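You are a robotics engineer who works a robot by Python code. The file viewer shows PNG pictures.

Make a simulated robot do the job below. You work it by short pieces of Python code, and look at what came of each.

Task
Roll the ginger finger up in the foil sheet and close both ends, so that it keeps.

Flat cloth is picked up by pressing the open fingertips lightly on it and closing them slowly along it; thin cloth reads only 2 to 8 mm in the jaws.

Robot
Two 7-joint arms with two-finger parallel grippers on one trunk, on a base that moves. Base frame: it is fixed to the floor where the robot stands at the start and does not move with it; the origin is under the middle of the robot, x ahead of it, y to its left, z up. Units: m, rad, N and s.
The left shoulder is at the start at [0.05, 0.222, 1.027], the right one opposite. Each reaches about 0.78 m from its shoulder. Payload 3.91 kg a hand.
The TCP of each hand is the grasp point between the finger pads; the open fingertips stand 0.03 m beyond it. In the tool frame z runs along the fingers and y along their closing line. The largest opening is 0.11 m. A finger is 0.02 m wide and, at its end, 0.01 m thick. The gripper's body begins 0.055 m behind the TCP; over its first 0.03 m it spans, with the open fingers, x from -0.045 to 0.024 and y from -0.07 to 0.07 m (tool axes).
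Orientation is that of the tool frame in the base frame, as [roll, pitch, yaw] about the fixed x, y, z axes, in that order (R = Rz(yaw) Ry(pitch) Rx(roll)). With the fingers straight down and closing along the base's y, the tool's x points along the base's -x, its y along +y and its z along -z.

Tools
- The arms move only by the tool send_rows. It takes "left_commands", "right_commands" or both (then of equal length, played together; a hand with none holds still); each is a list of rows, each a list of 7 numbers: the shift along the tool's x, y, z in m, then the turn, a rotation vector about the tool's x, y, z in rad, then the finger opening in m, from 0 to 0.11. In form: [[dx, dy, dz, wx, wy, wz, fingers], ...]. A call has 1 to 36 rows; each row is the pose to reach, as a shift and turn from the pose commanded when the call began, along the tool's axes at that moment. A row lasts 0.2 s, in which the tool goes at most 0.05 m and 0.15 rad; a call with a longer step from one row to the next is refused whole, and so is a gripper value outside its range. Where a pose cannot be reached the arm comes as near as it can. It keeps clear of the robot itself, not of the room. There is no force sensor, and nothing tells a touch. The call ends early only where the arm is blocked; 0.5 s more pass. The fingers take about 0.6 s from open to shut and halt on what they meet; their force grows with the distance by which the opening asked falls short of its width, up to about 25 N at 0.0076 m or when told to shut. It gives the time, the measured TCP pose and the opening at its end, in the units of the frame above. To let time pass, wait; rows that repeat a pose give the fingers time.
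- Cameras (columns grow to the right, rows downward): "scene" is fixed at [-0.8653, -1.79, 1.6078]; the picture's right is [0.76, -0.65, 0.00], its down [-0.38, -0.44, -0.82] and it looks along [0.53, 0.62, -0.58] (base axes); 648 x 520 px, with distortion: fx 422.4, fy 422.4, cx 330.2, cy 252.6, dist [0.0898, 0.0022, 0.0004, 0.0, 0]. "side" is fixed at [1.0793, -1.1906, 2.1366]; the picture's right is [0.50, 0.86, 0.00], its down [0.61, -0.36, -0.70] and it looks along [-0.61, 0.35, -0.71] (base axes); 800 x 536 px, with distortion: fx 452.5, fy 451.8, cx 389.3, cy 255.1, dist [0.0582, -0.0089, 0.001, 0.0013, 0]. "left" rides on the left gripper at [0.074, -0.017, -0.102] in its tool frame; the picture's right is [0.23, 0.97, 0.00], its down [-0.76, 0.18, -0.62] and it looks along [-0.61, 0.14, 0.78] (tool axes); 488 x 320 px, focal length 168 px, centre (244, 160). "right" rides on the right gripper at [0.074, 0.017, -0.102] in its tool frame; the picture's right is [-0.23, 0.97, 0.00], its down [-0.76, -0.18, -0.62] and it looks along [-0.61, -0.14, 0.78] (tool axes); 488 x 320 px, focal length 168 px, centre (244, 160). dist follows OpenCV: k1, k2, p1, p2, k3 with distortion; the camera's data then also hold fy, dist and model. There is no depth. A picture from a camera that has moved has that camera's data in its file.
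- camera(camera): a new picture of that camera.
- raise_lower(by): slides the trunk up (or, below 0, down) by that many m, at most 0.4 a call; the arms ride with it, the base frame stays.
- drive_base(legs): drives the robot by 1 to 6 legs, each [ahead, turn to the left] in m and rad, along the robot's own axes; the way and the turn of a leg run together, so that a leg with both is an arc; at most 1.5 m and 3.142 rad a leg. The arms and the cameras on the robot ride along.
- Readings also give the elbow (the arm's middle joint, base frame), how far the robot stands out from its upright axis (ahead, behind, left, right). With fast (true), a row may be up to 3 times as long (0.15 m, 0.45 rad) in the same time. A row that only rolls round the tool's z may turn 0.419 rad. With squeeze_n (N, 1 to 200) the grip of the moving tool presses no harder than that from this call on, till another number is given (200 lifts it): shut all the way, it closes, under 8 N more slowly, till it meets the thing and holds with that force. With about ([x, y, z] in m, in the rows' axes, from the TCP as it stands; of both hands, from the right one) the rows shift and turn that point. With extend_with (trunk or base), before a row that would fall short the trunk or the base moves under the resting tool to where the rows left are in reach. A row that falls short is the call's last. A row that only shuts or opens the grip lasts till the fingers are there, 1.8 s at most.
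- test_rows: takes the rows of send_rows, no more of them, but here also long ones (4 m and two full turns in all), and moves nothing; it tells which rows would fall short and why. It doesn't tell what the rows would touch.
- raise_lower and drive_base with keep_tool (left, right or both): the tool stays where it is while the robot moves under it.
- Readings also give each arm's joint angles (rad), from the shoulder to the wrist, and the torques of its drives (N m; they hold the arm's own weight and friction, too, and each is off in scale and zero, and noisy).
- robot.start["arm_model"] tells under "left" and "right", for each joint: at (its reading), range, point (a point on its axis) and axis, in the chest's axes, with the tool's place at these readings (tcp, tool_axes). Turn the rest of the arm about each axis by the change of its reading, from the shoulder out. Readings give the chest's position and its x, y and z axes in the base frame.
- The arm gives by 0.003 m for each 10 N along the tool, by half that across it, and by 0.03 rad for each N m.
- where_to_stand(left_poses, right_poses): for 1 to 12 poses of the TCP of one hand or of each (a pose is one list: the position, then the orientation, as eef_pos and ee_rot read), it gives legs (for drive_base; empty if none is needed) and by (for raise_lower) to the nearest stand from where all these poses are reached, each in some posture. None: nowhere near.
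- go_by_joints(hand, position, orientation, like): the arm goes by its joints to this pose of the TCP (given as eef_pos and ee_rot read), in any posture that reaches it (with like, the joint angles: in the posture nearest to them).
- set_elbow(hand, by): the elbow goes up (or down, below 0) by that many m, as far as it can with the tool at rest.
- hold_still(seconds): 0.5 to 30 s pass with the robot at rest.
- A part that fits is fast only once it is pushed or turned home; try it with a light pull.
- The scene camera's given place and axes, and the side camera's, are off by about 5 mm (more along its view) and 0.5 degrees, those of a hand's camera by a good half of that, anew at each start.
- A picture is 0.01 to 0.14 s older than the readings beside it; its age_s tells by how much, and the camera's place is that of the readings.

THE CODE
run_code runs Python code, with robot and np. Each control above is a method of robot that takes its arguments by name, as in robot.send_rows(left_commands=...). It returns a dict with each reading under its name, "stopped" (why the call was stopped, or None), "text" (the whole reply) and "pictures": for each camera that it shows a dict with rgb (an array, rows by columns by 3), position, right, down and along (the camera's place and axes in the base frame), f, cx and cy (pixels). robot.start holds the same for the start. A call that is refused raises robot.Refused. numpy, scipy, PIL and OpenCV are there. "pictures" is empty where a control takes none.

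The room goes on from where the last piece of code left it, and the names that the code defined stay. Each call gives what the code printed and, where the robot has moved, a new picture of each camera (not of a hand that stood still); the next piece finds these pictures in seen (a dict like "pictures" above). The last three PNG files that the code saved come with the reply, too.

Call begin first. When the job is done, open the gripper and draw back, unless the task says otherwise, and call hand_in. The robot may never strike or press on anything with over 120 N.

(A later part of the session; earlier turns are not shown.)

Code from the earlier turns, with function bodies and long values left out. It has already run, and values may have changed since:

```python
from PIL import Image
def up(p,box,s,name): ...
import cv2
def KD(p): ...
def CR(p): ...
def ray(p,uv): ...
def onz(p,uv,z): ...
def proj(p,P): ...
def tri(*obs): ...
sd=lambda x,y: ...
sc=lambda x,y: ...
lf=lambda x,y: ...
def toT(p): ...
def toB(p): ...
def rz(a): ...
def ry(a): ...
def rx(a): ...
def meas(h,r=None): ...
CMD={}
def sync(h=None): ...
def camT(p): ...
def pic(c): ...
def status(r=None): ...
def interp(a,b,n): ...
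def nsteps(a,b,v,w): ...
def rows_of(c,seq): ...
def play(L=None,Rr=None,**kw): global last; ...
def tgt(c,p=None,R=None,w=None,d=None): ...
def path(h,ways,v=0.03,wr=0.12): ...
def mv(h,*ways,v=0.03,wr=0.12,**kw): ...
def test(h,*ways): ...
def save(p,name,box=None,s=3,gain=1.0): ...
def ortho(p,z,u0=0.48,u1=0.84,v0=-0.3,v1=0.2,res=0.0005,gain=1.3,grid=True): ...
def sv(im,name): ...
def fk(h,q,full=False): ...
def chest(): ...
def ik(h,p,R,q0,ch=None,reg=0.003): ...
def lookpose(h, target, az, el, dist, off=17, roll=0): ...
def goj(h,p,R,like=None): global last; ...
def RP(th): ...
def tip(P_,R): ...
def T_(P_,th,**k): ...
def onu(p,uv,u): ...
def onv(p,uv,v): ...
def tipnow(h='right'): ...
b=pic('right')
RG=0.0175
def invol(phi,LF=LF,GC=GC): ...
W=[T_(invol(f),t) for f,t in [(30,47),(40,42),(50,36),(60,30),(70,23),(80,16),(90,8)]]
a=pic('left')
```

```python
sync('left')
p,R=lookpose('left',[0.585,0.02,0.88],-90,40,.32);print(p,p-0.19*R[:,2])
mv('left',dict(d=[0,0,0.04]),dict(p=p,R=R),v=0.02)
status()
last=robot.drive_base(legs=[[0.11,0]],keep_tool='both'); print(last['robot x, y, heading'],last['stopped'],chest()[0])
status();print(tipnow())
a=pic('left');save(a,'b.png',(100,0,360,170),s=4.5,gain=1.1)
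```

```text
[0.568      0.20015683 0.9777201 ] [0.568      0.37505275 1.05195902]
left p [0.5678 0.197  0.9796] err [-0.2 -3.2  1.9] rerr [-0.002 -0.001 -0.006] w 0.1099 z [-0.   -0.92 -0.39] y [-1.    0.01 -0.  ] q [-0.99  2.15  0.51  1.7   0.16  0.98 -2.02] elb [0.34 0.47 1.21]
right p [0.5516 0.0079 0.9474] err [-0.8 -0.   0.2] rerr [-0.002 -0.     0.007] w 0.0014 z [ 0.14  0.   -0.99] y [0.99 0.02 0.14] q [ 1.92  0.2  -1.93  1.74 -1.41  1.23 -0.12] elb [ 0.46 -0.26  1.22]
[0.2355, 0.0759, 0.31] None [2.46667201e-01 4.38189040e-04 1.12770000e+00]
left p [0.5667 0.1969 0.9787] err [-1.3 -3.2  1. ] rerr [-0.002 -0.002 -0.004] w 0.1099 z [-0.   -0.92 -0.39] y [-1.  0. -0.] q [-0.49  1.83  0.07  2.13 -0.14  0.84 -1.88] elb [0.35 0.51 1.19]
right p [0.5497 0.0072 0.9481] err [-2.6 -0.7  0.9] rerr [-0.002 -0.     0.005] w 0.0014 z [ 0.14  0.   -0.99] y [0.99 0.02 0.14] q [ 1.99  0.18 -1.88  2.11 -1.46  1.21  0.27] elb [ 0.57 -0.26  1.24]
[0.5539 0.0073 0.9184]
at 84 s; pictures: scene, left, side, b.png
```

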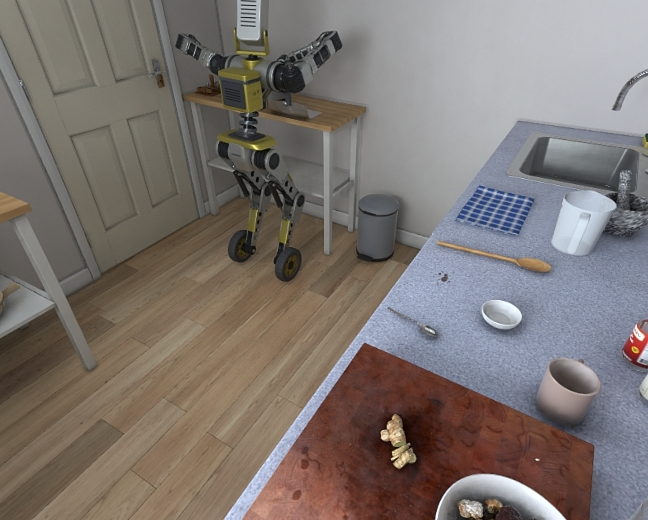

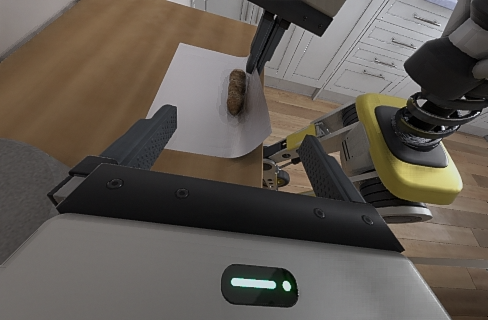

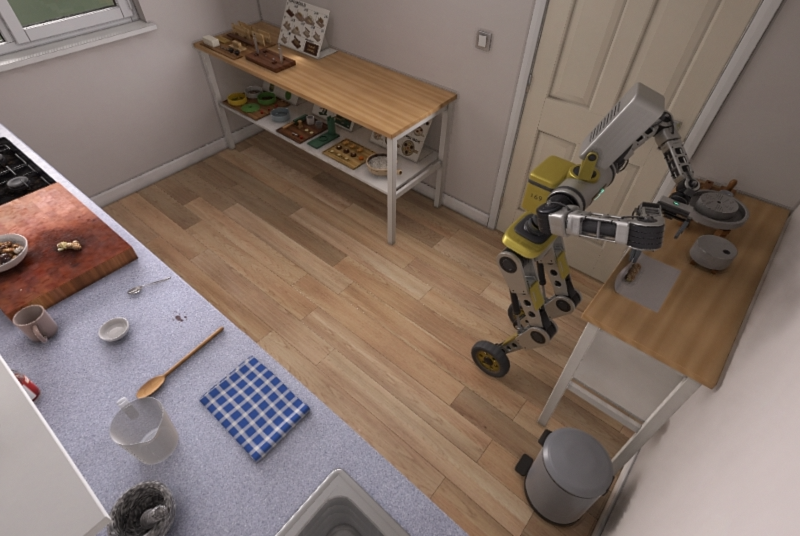

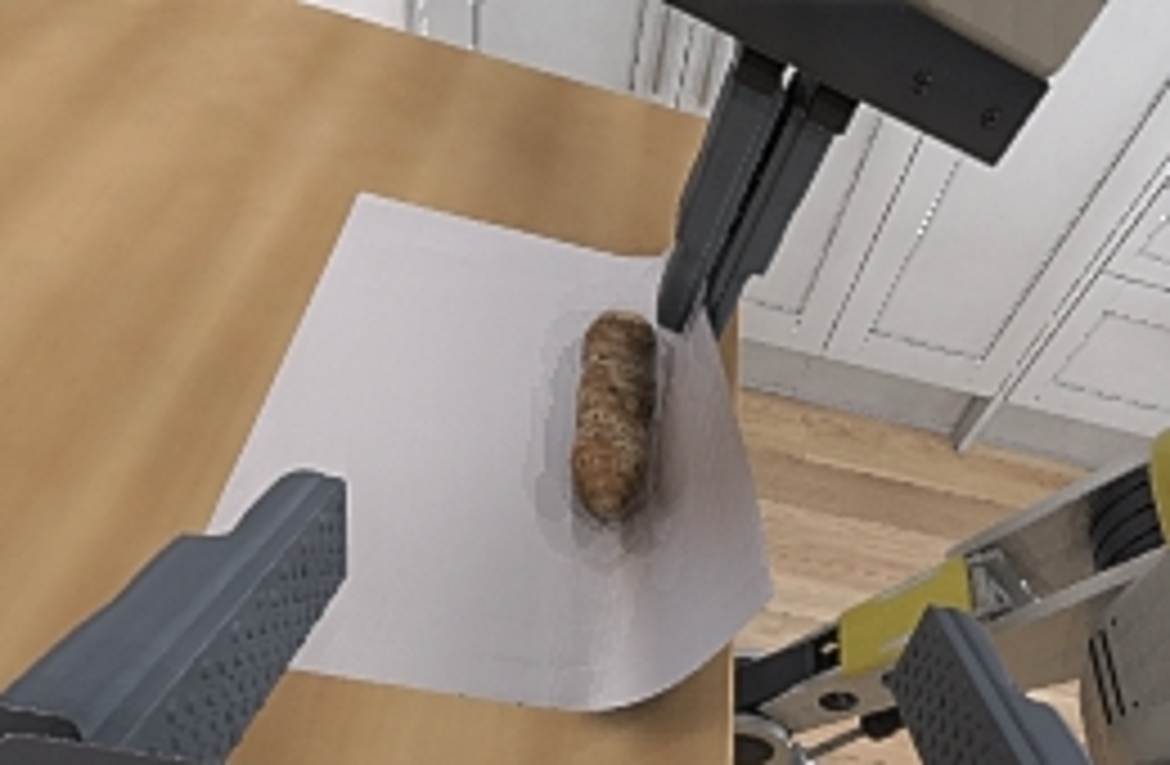

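```python
def orthov(p,v,u0=0.48,u1=0.74,z0=0.84,z1=0.97,res=0.00022,gain=1.15):
    # the plane v=const as seen from the left: u grows to the left
    us=np.arange(u1,u0,-res);zs=np.arange(z1,z0,-res)
    Z,U=np.meshgrid(zs,us,indexing='ij')
    X=np.stack([U,np.full_like(U,v),Z],-1).reshape(-1,3)
    c=(X-p['position'])@CR(p).T
    mx=p['f']*c[:,0]/c[:,2]+p['cx'];my=p['f']*c[:,1]/c[:,2]+p['cy'];mx[c[:,2]<=0]=-9
    im=cv2.remap(p['rgb'],mx.reshape(U.shape).astype(np.float32),my.reshape(U.shape).astype(np.float32),cv2.INTER_CUBIC)
    im=np.clip(im*gain,0,255).astype(np.uint8);ov=im.copy()
    for u in np.arange(np.ceil(u0/.02)*.02,u1,.02):
        x=int(round((u1-u)/res));cv2.line(ov,(x,0),(x,im.shape[0]),(0,255,255),1)
        for o in (im,ov):cv2.putText(o,'%.2f'%u,(x+2,12),0,.45,(255,255,0),1)
    for z in np.arange(np.ceil(z0/.02)*.02,z1,.02):
        y=int(round((z1-z)/res));cv2.line(ov,(0,y),(im.shape[1],y),(0,255,255),1)
        for o in (im,ov):cv2.putText(o,'%.2f'%z,(2,y-2),0,.45,(255,255,0),1)
    return cv2.addWeighted(im,.75,ov,.25,0)
sync('left')
W=[T_(invol(f),t) for f,t in [(100,0),(115,-10),(130,-22),(145,-33),(160,-42)]]
test('right',*W,T_([0.61,0.008,0.9],-50))
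mv('right',*W,v=0.004,wr=0.05)
status();print(tipnow())
a=pic('left');save(a,'a.png',(100,0,360,170),s=4.5,gain=1.1);sv(orthov(a,0.137),'b.png')
b=pic('right');save(b,'c.png',(100,0,400,200),s=4,gain=1.1)
```

```text
every row is in reach
left p [0.5671 0.197  0.9786] err [ 0.4  0.1 -0.1] rerr [0. 0. 0.] w 0.1099 z [-0.   -0.92 -0.39] y [-1.  0. -0.] q [-0.49  1.83  0.07  2.13 -0.14  0.84 -1.88] elb [0.35 0.51 1.19]
right p [0.6022 0.008  0.9233] err [-2.9 -0.3  0.4] rerr [-0.002 -0.001  0.005] w 0.0014 z [-0.67 -0.02 -0.74] y [ 0.74  0.01 -0.67] q [ 1.58  0.11 -1.8   1.26 -0.84  1.7  -0.48] elb [ 0.59 -0.24  1.13]
[0.5822 0.0075 0.901 ]
at 89 s; pictures: scene, right, side, a.png, b.png, c.png
```

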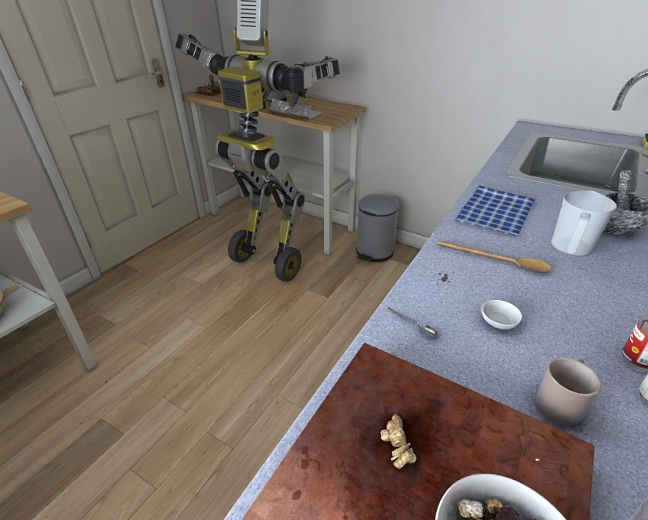

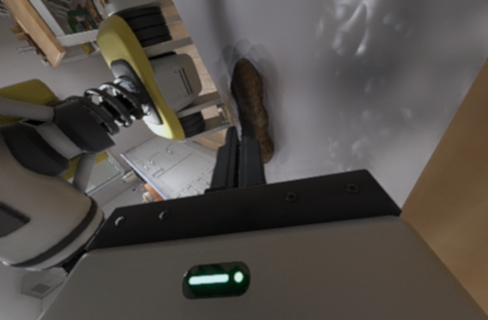

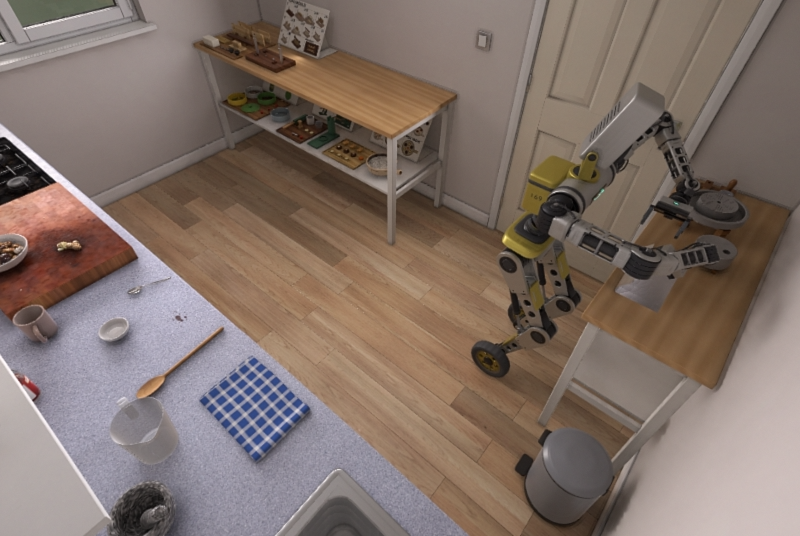

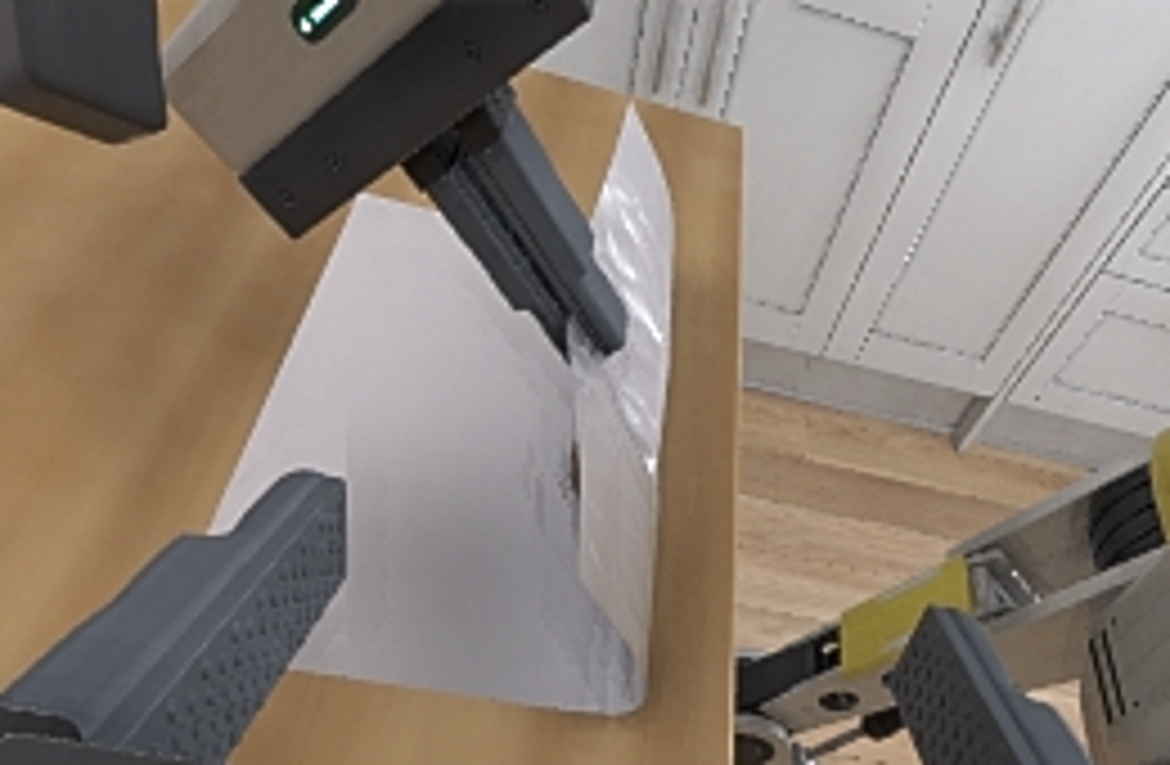

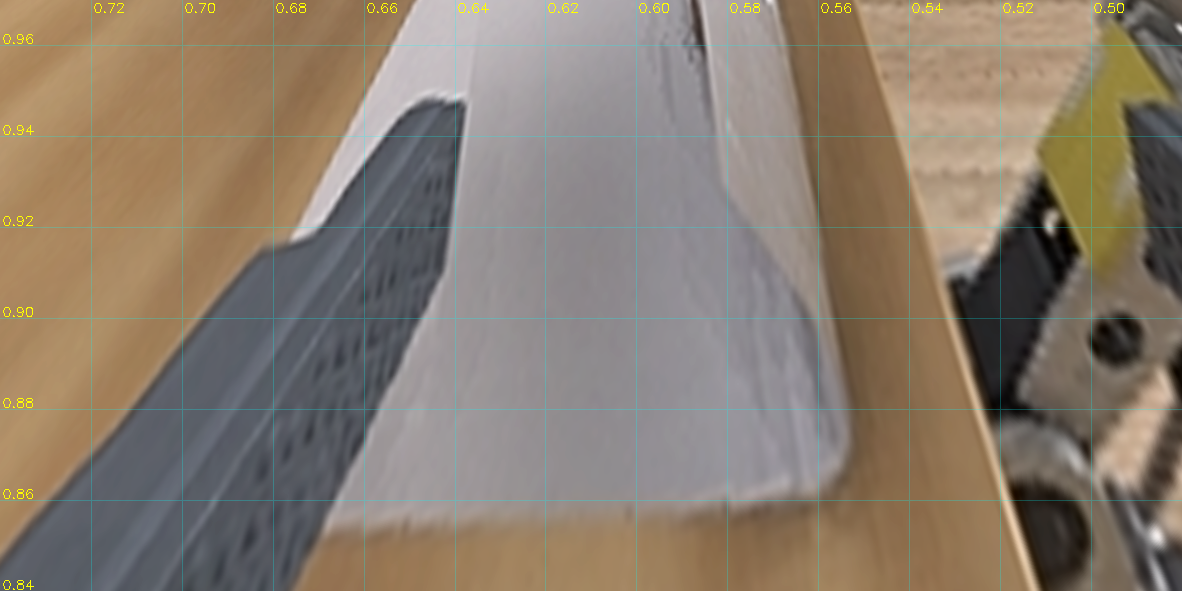

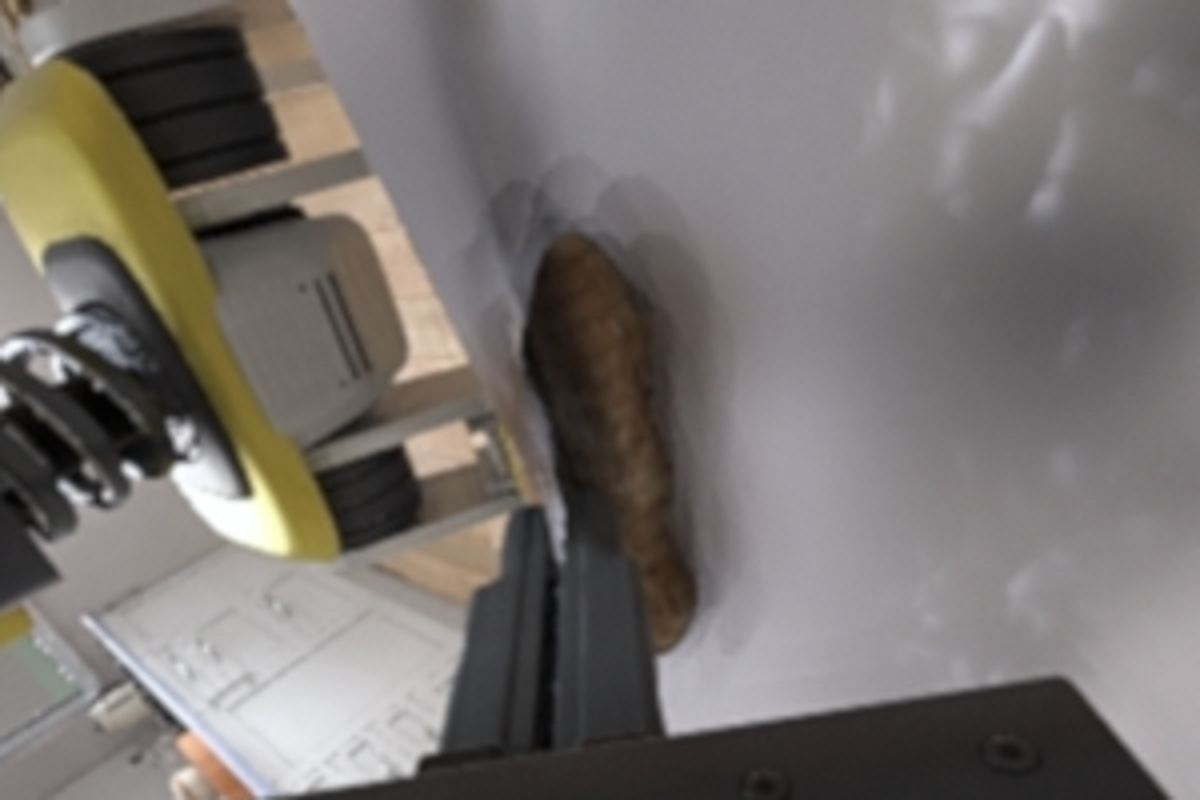

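```python
sync('right')
mv('right',T_([0.592,0.008,0.898],-46),T_([0.612,0.008,0.895],-48),v=0.003,wr=0.05)
status();print(tipnow())
def look3(v=0.137):
    global a,b
    a=pic('left');save(a,'a.png',(100,0,360,170),s=4,gain=1.1);sv(orthov(a,v),'b.png')
    b=pic('right');save(b,'c.png',(100,0,400,200),s=3.5,gain=1.2)
look3()
```

```text
left p [0.5671 0.197  0.9785] err [ 0.4  0.1 -0.2] rerr [0. 0. 0.] w 0.1099 z [-0.   -0.92 -0.39] y [-1.  0. -0.] q [-0.49  1.83  0.07  2.13 -0.14  0.84 -1.88] elb [0.35 0.51 1.19]
right p [0.6364 0.008  0.9154] err [ 2.1 -0.3  0.3] rerr [ 0.001  0.005 -0.001] w 0.0014 z [-0.75 -0.01 -0.67] y [ 0.67  0.01 -0.75] q [ 1.5  -0.   -1.8   0.92 -0.82  1.87 -0.64] elb [ 0.59 -0.2   1.11]
[0.614  0.0077 0.8954]
at 92 s; pictures: scene, right, side, a.png, b.png, c.png
```

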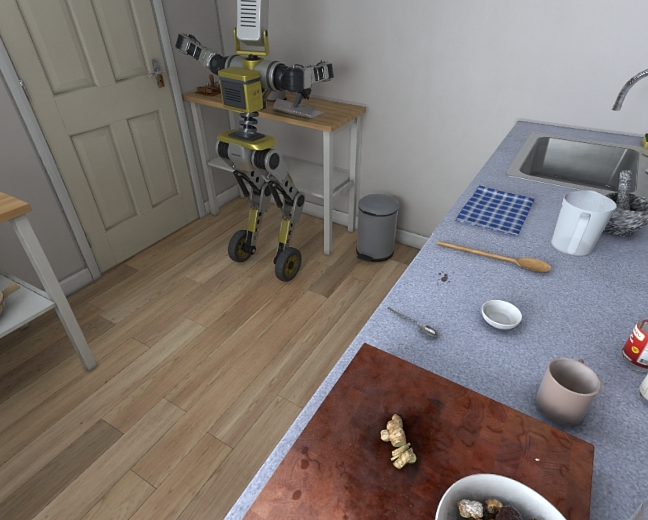

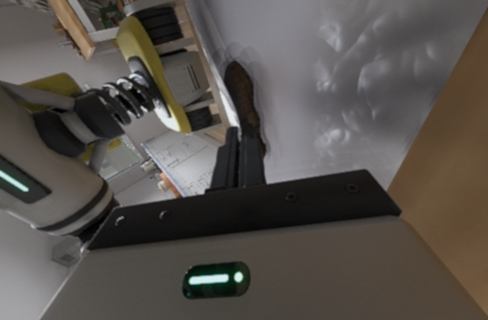

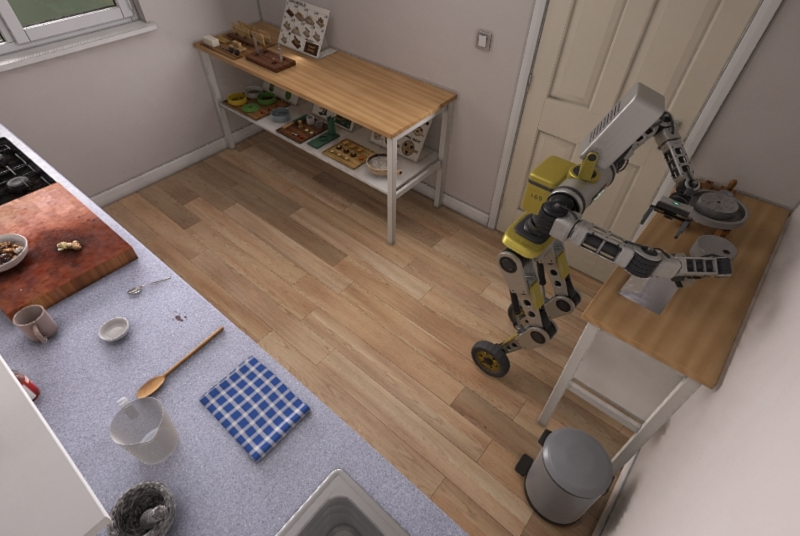

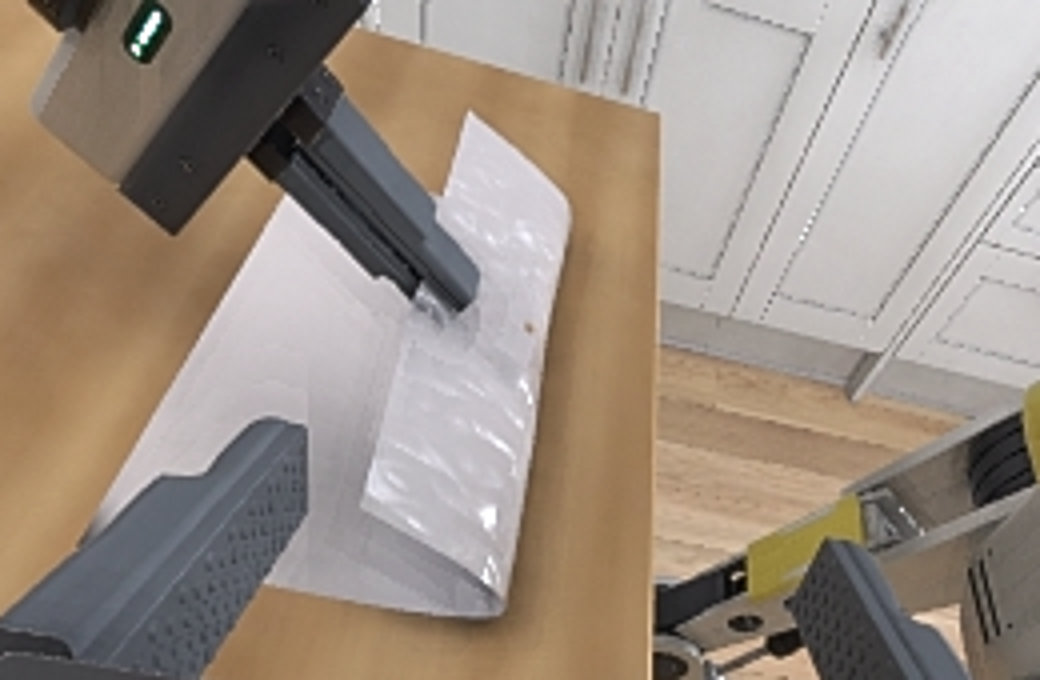

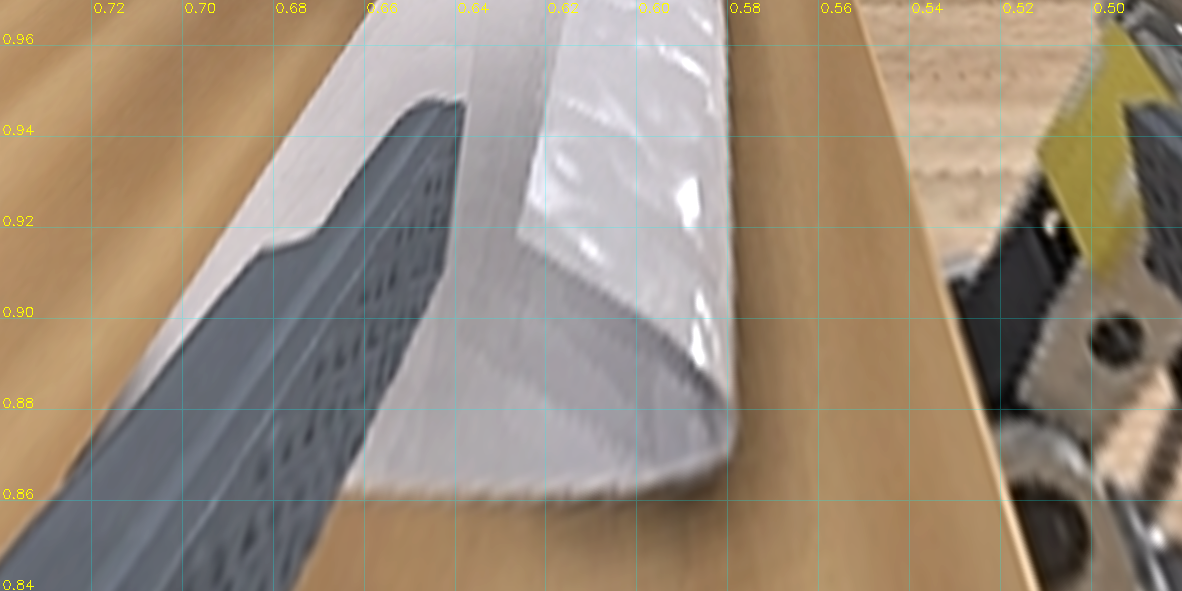

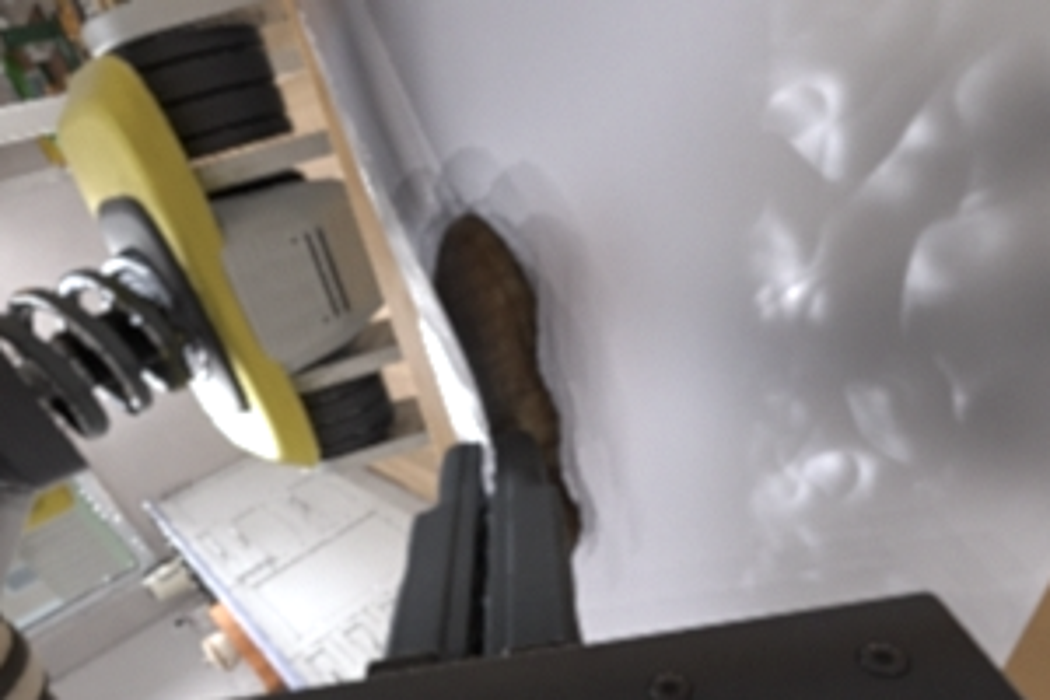

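```python
sync('right')
mv('right',T_([0.615,0.008,0.891],-50),v=0.002)
mv('right',dict(w=0.012,n=4))
z=CMD['right'][1][:,2]
mv('right',dict(d=-0.025*z,v=0.005))
mv('right',T_([0.63,0.008,0.97],-15),v=0.02)
status();print(tipnow())
look3()
```

```text
left p [0.567  0.197  0.9786] err [ 0.3  0.1 -0.1] rerr [0. 0. 0.] w 0.1099 z [-0.   -0.92 -0.39] y [-1.  0. -0.] q [-0.52  1.83  0.09  2.13 -0.14  0.83 -1.89] elb [0.36 0.51 1.19]
right p [0.6377 0.009  1.0002] err [-0.   0.9  1.2] rerr [-0.001 -0.002 -0.002] w 0.0115 z [-0.26 -0.   -0.97] y [ 0.97  0.01 -0.26] q [ 1.86  0.18 -1.78  1.5  -1.03  1.53 -0.34] elb [ 0.58 -0.26  1.21]
[0.63   0.0088 0.9712]
at 97 s; pictures: scene, right, side, a.png, b.png, c.png
```

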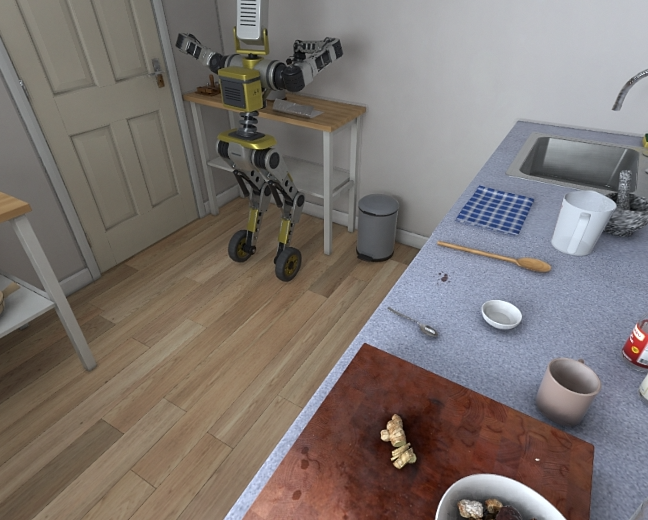

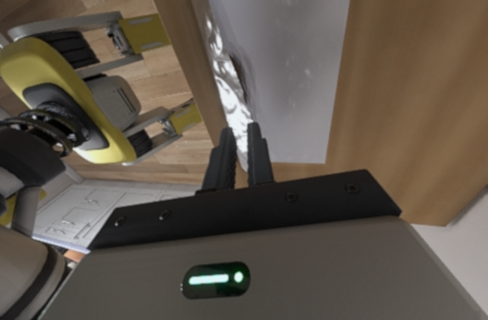

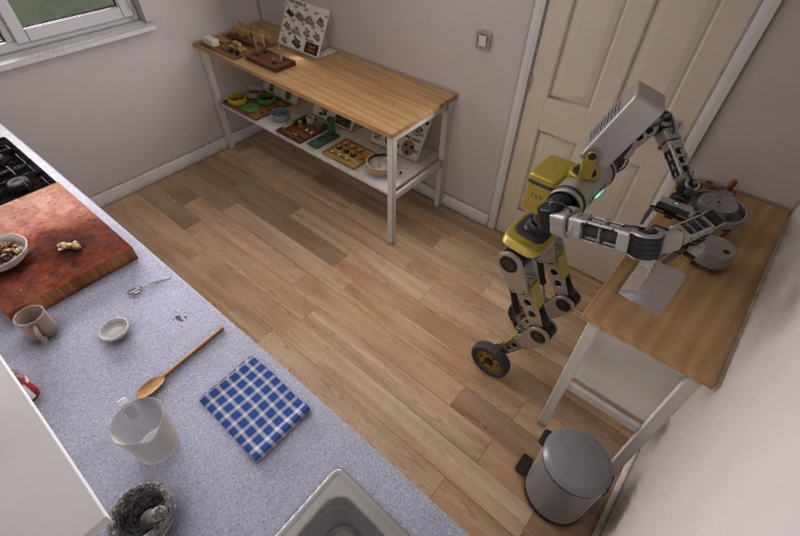

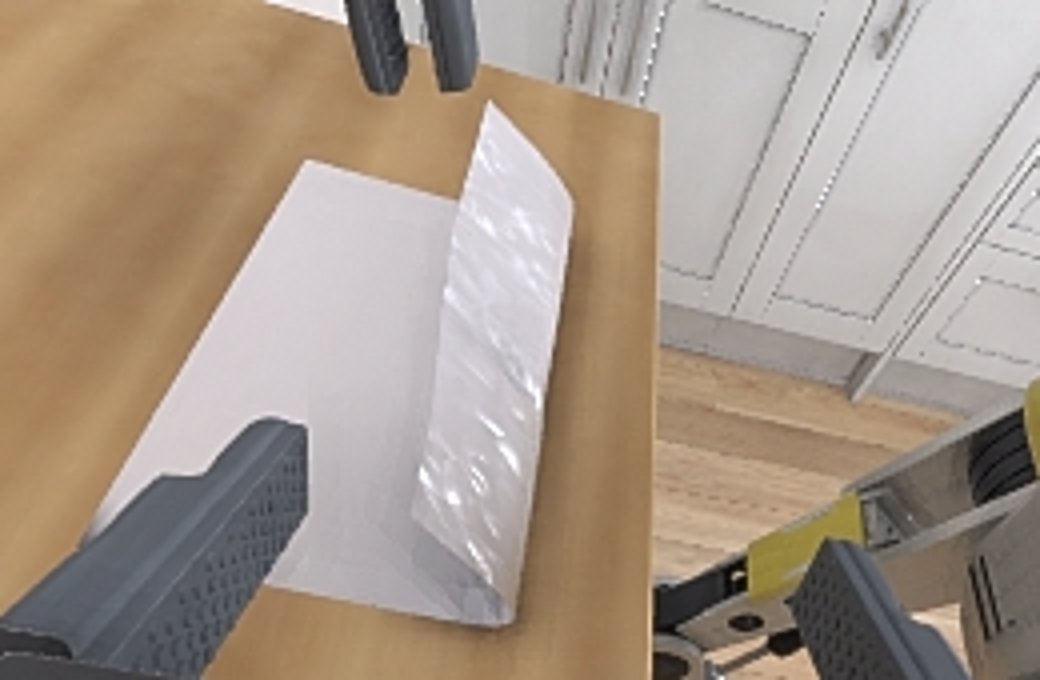

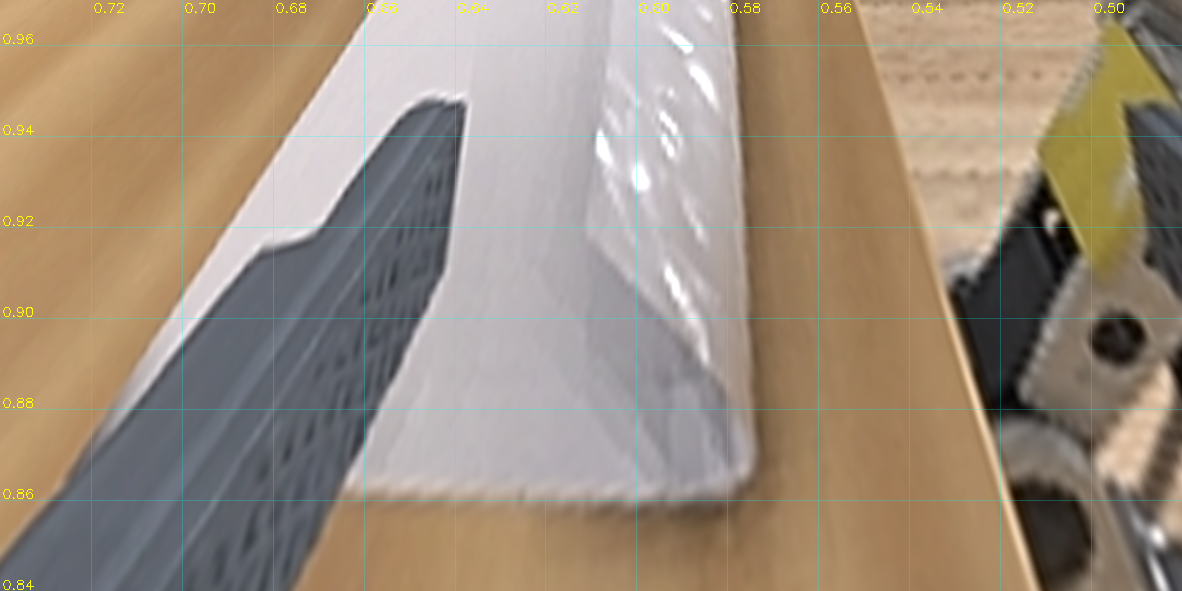

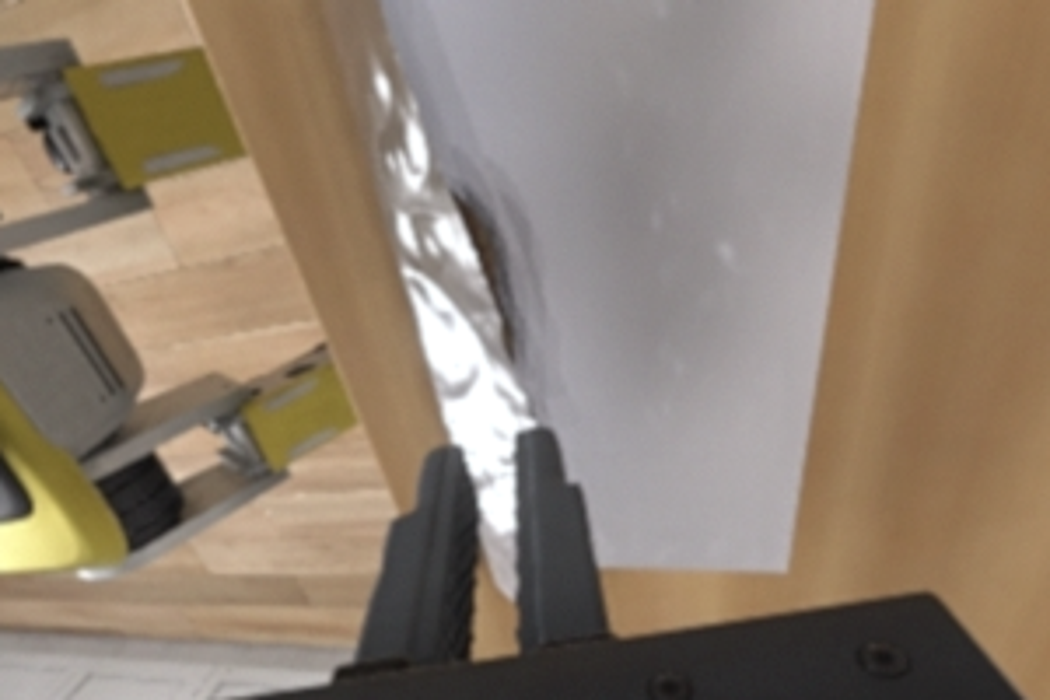

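```python
def fingers(h='right',r=None):
    r=r or last;p,R=meas(h,r);w=r[h+'_width'];L=[]
    for s in (1,-1):
        c=[[x,s*(w/2+y),0.03] for x,y in [(-.01,0),(.01,0),(.01,.01),(-.01,.01),(-.01,0)]]
        L.append(np.array(c)@R.T+p)
    return L
def ring(u,z,v,r=0.0165):
    t=np.linspace(0,2*np.pi,25);return np.stack([u+r*np.cos(t),np.full_like(t,v),z+r*np.sin(t)],1)
def over(p,lines,box,s,name,gain=1.15):
    im=Image.fromarray(np.clip(p['rgb']*gain,0,255).astype(np.uint8)).crop(box)
    im=np.array(im.resize((int(im.width*s),int(im.height*s)),Image.BICUBIC))
    for L in lines:
        q=(proj(p,L)+.5-np.array(box[:2]))*s-.5
        cv2.polylines(im,[np.round(q*8).astype(np.int32)],False,(255,0,0),1,cv2.LINE_AA,3)
    sv(im,name)
mv('right',T_([0.665,0.02,0.94],-40,w=0.07),v=0.02)
a=pic('left');b=pic('right')
G=[ring(0.594,0.877,v) for v in (0.04,0.008,-0.03)]
over(a,fingers()+G,(130,0,300,170),6,'a.png');over(b,fingers()+G,(140,0,340,170),6,'b.png',1.4)
```

```text
at 98 s; pictures: scene, right, side, a.png, b.png
```

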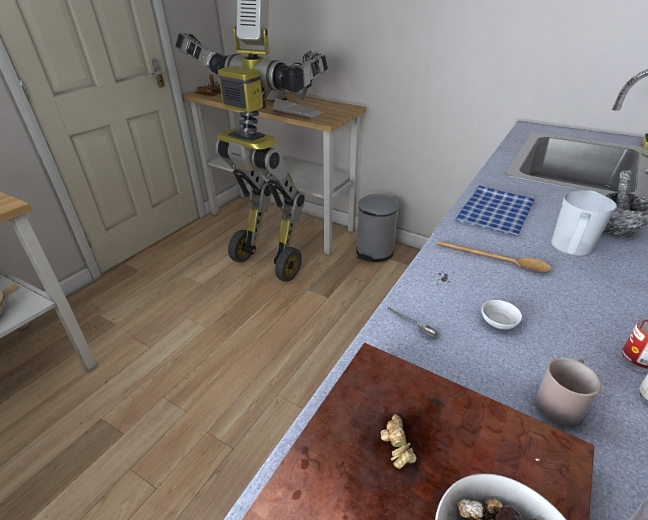

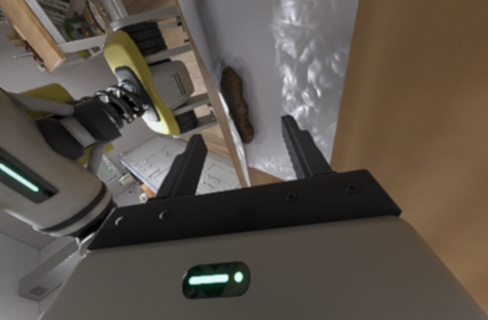

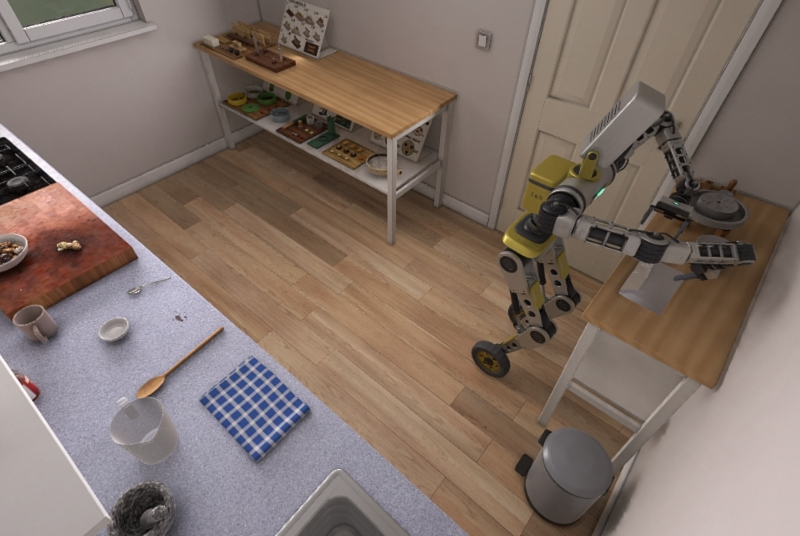

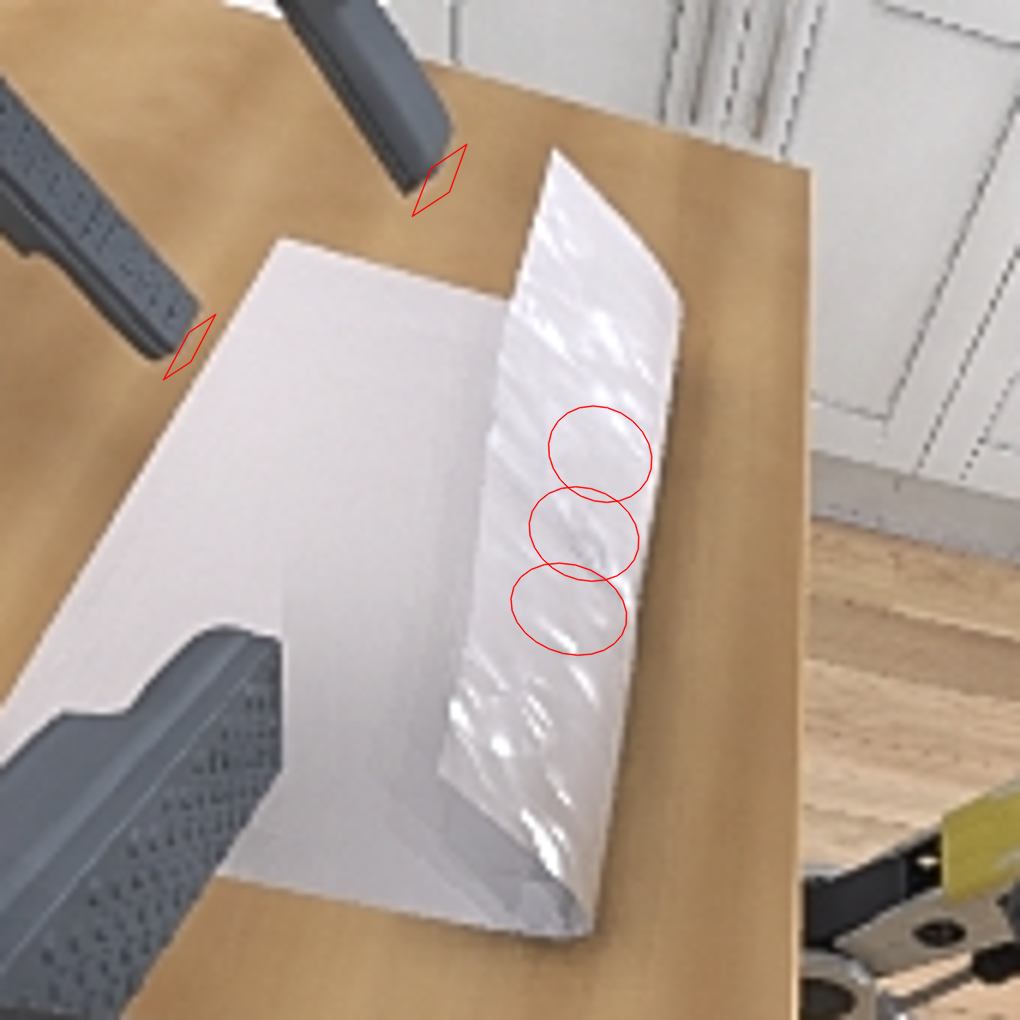

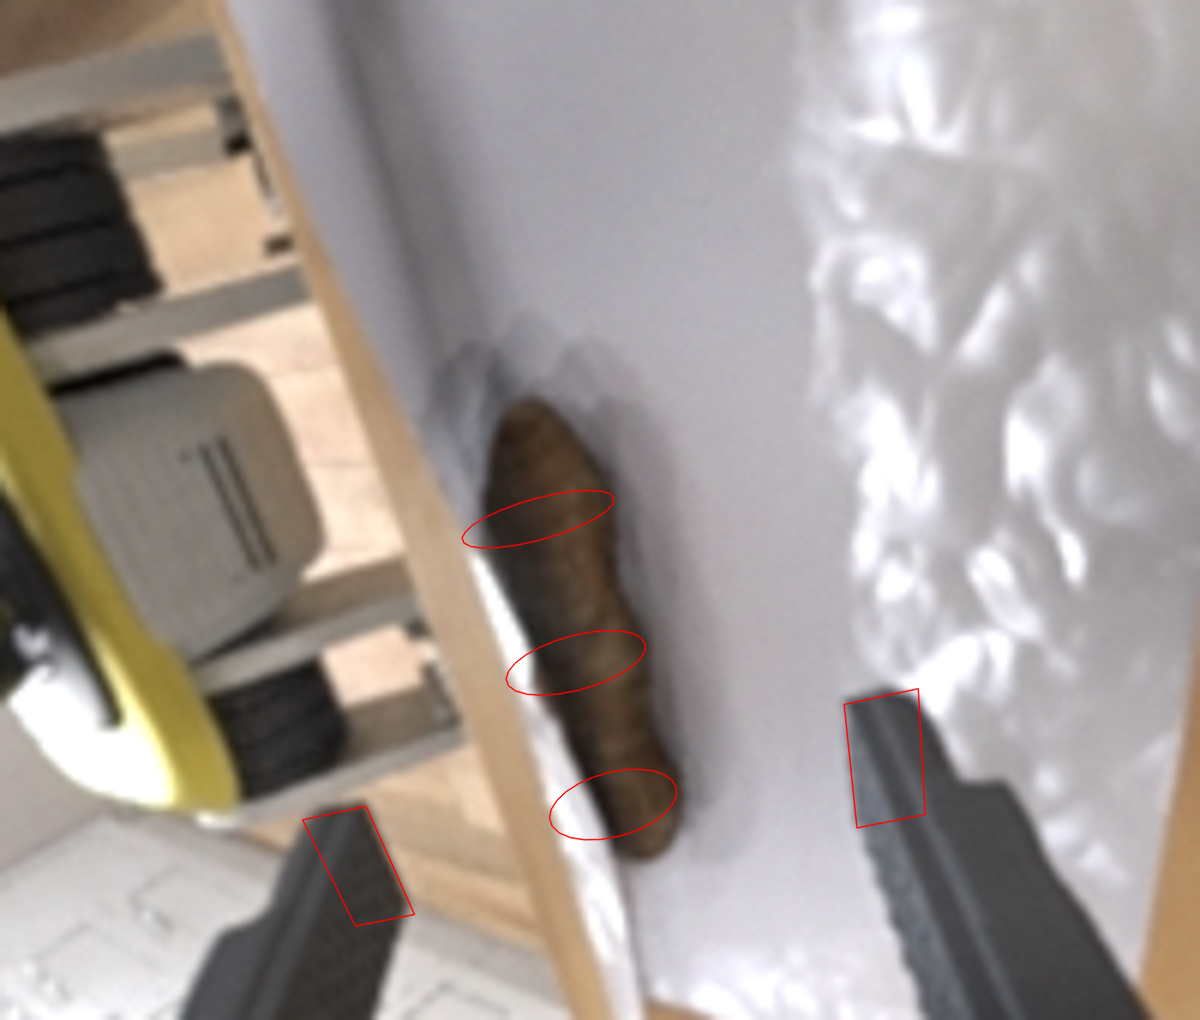

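```python
_pic0=pic
def pic(c):
    p=_pic0(c)
    if c=='left': p['cx']-=2;p['cy']-=2
    return p
VC=0.008
def G_(u,z,th,d,vv=None,**k):
    R=RP(th);C=np.array([u,VC if vv is None else vv,z]);return dict(p=C+(d-0.03)*R[:,2],R=R,**k)
sync('right')
mv('right',dict(d=[-0.02,0,0.03],w=0.042),G_(0.592,0.877,20,-0.075),v=0.02)
print(tipnow());status()
mv('right',G_(0.592,0.877,20,-0.05),G_(0.594,0.877,20,-0.018,v=0.003))
a=pic('left');over(a,[],(100,0,360,170),4,'a.png')
mv('right',G_(0.5945,0.877,20,0.004,v=0.003))
status()
a=pic('left');over(a,[],(100,0,360,170),4,'b.png');b=pic('right');over(b,[],(140,0,340,170),5,'c.png',1.3)
```

```text
[0.5669 0.0074 0.9461]
left p [0.5671 0.197  0.9785] err [ 0.4  0.1 -0.2] rerr [0. 0. 0.] w 0.1099 z [-0.   -0.92 -0.39] y [-1.  0. -0.] q [-0.49  1.83  0.07  2.13 -0.14  0.84 -1.88] elb [0.36 0.51 1.19]
right p [0.5566 0.007  0.9743] err [ 0.6 -0.4 -1.4] rerr [0.007 0.002 0.006] w 0.0436 z [ 0.34  0.01 -0.94] y [0.94 0.02 0.34] q [ 2.15  0.14 -1.9   2.2  -1.56  1.18  0.43] elb [ 0.55 -0.25  1.29]
left p [0.5671 0.197  0.9785] err [ 0.4  0.1 -0.2] rerr [0. 0. 0.] w 0.1099 z [-0.   -0.92 -0.39] y [-1.  0. -0.] q [-0.49  1.83  0.07  2.13 -0.14  0.84 -1.88] elb [0.35 0.51 1.19]
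right p [0.5863 0.0084 0.8986] err [ 0.7  0.5 -2.8] rerr [-0.002 -0.002 -0.001] w 0.0416 z [ 0.34  0.   -0.94] y [0.94 0.01 0.34] q [ 1.99  0.07 -2.09  2.11 -1.79  1.09  0.48] elb [ 0.57 -0.22  1.24]
at 106 s; pictures: scene, right, side, a.png, b.png, c.png
```

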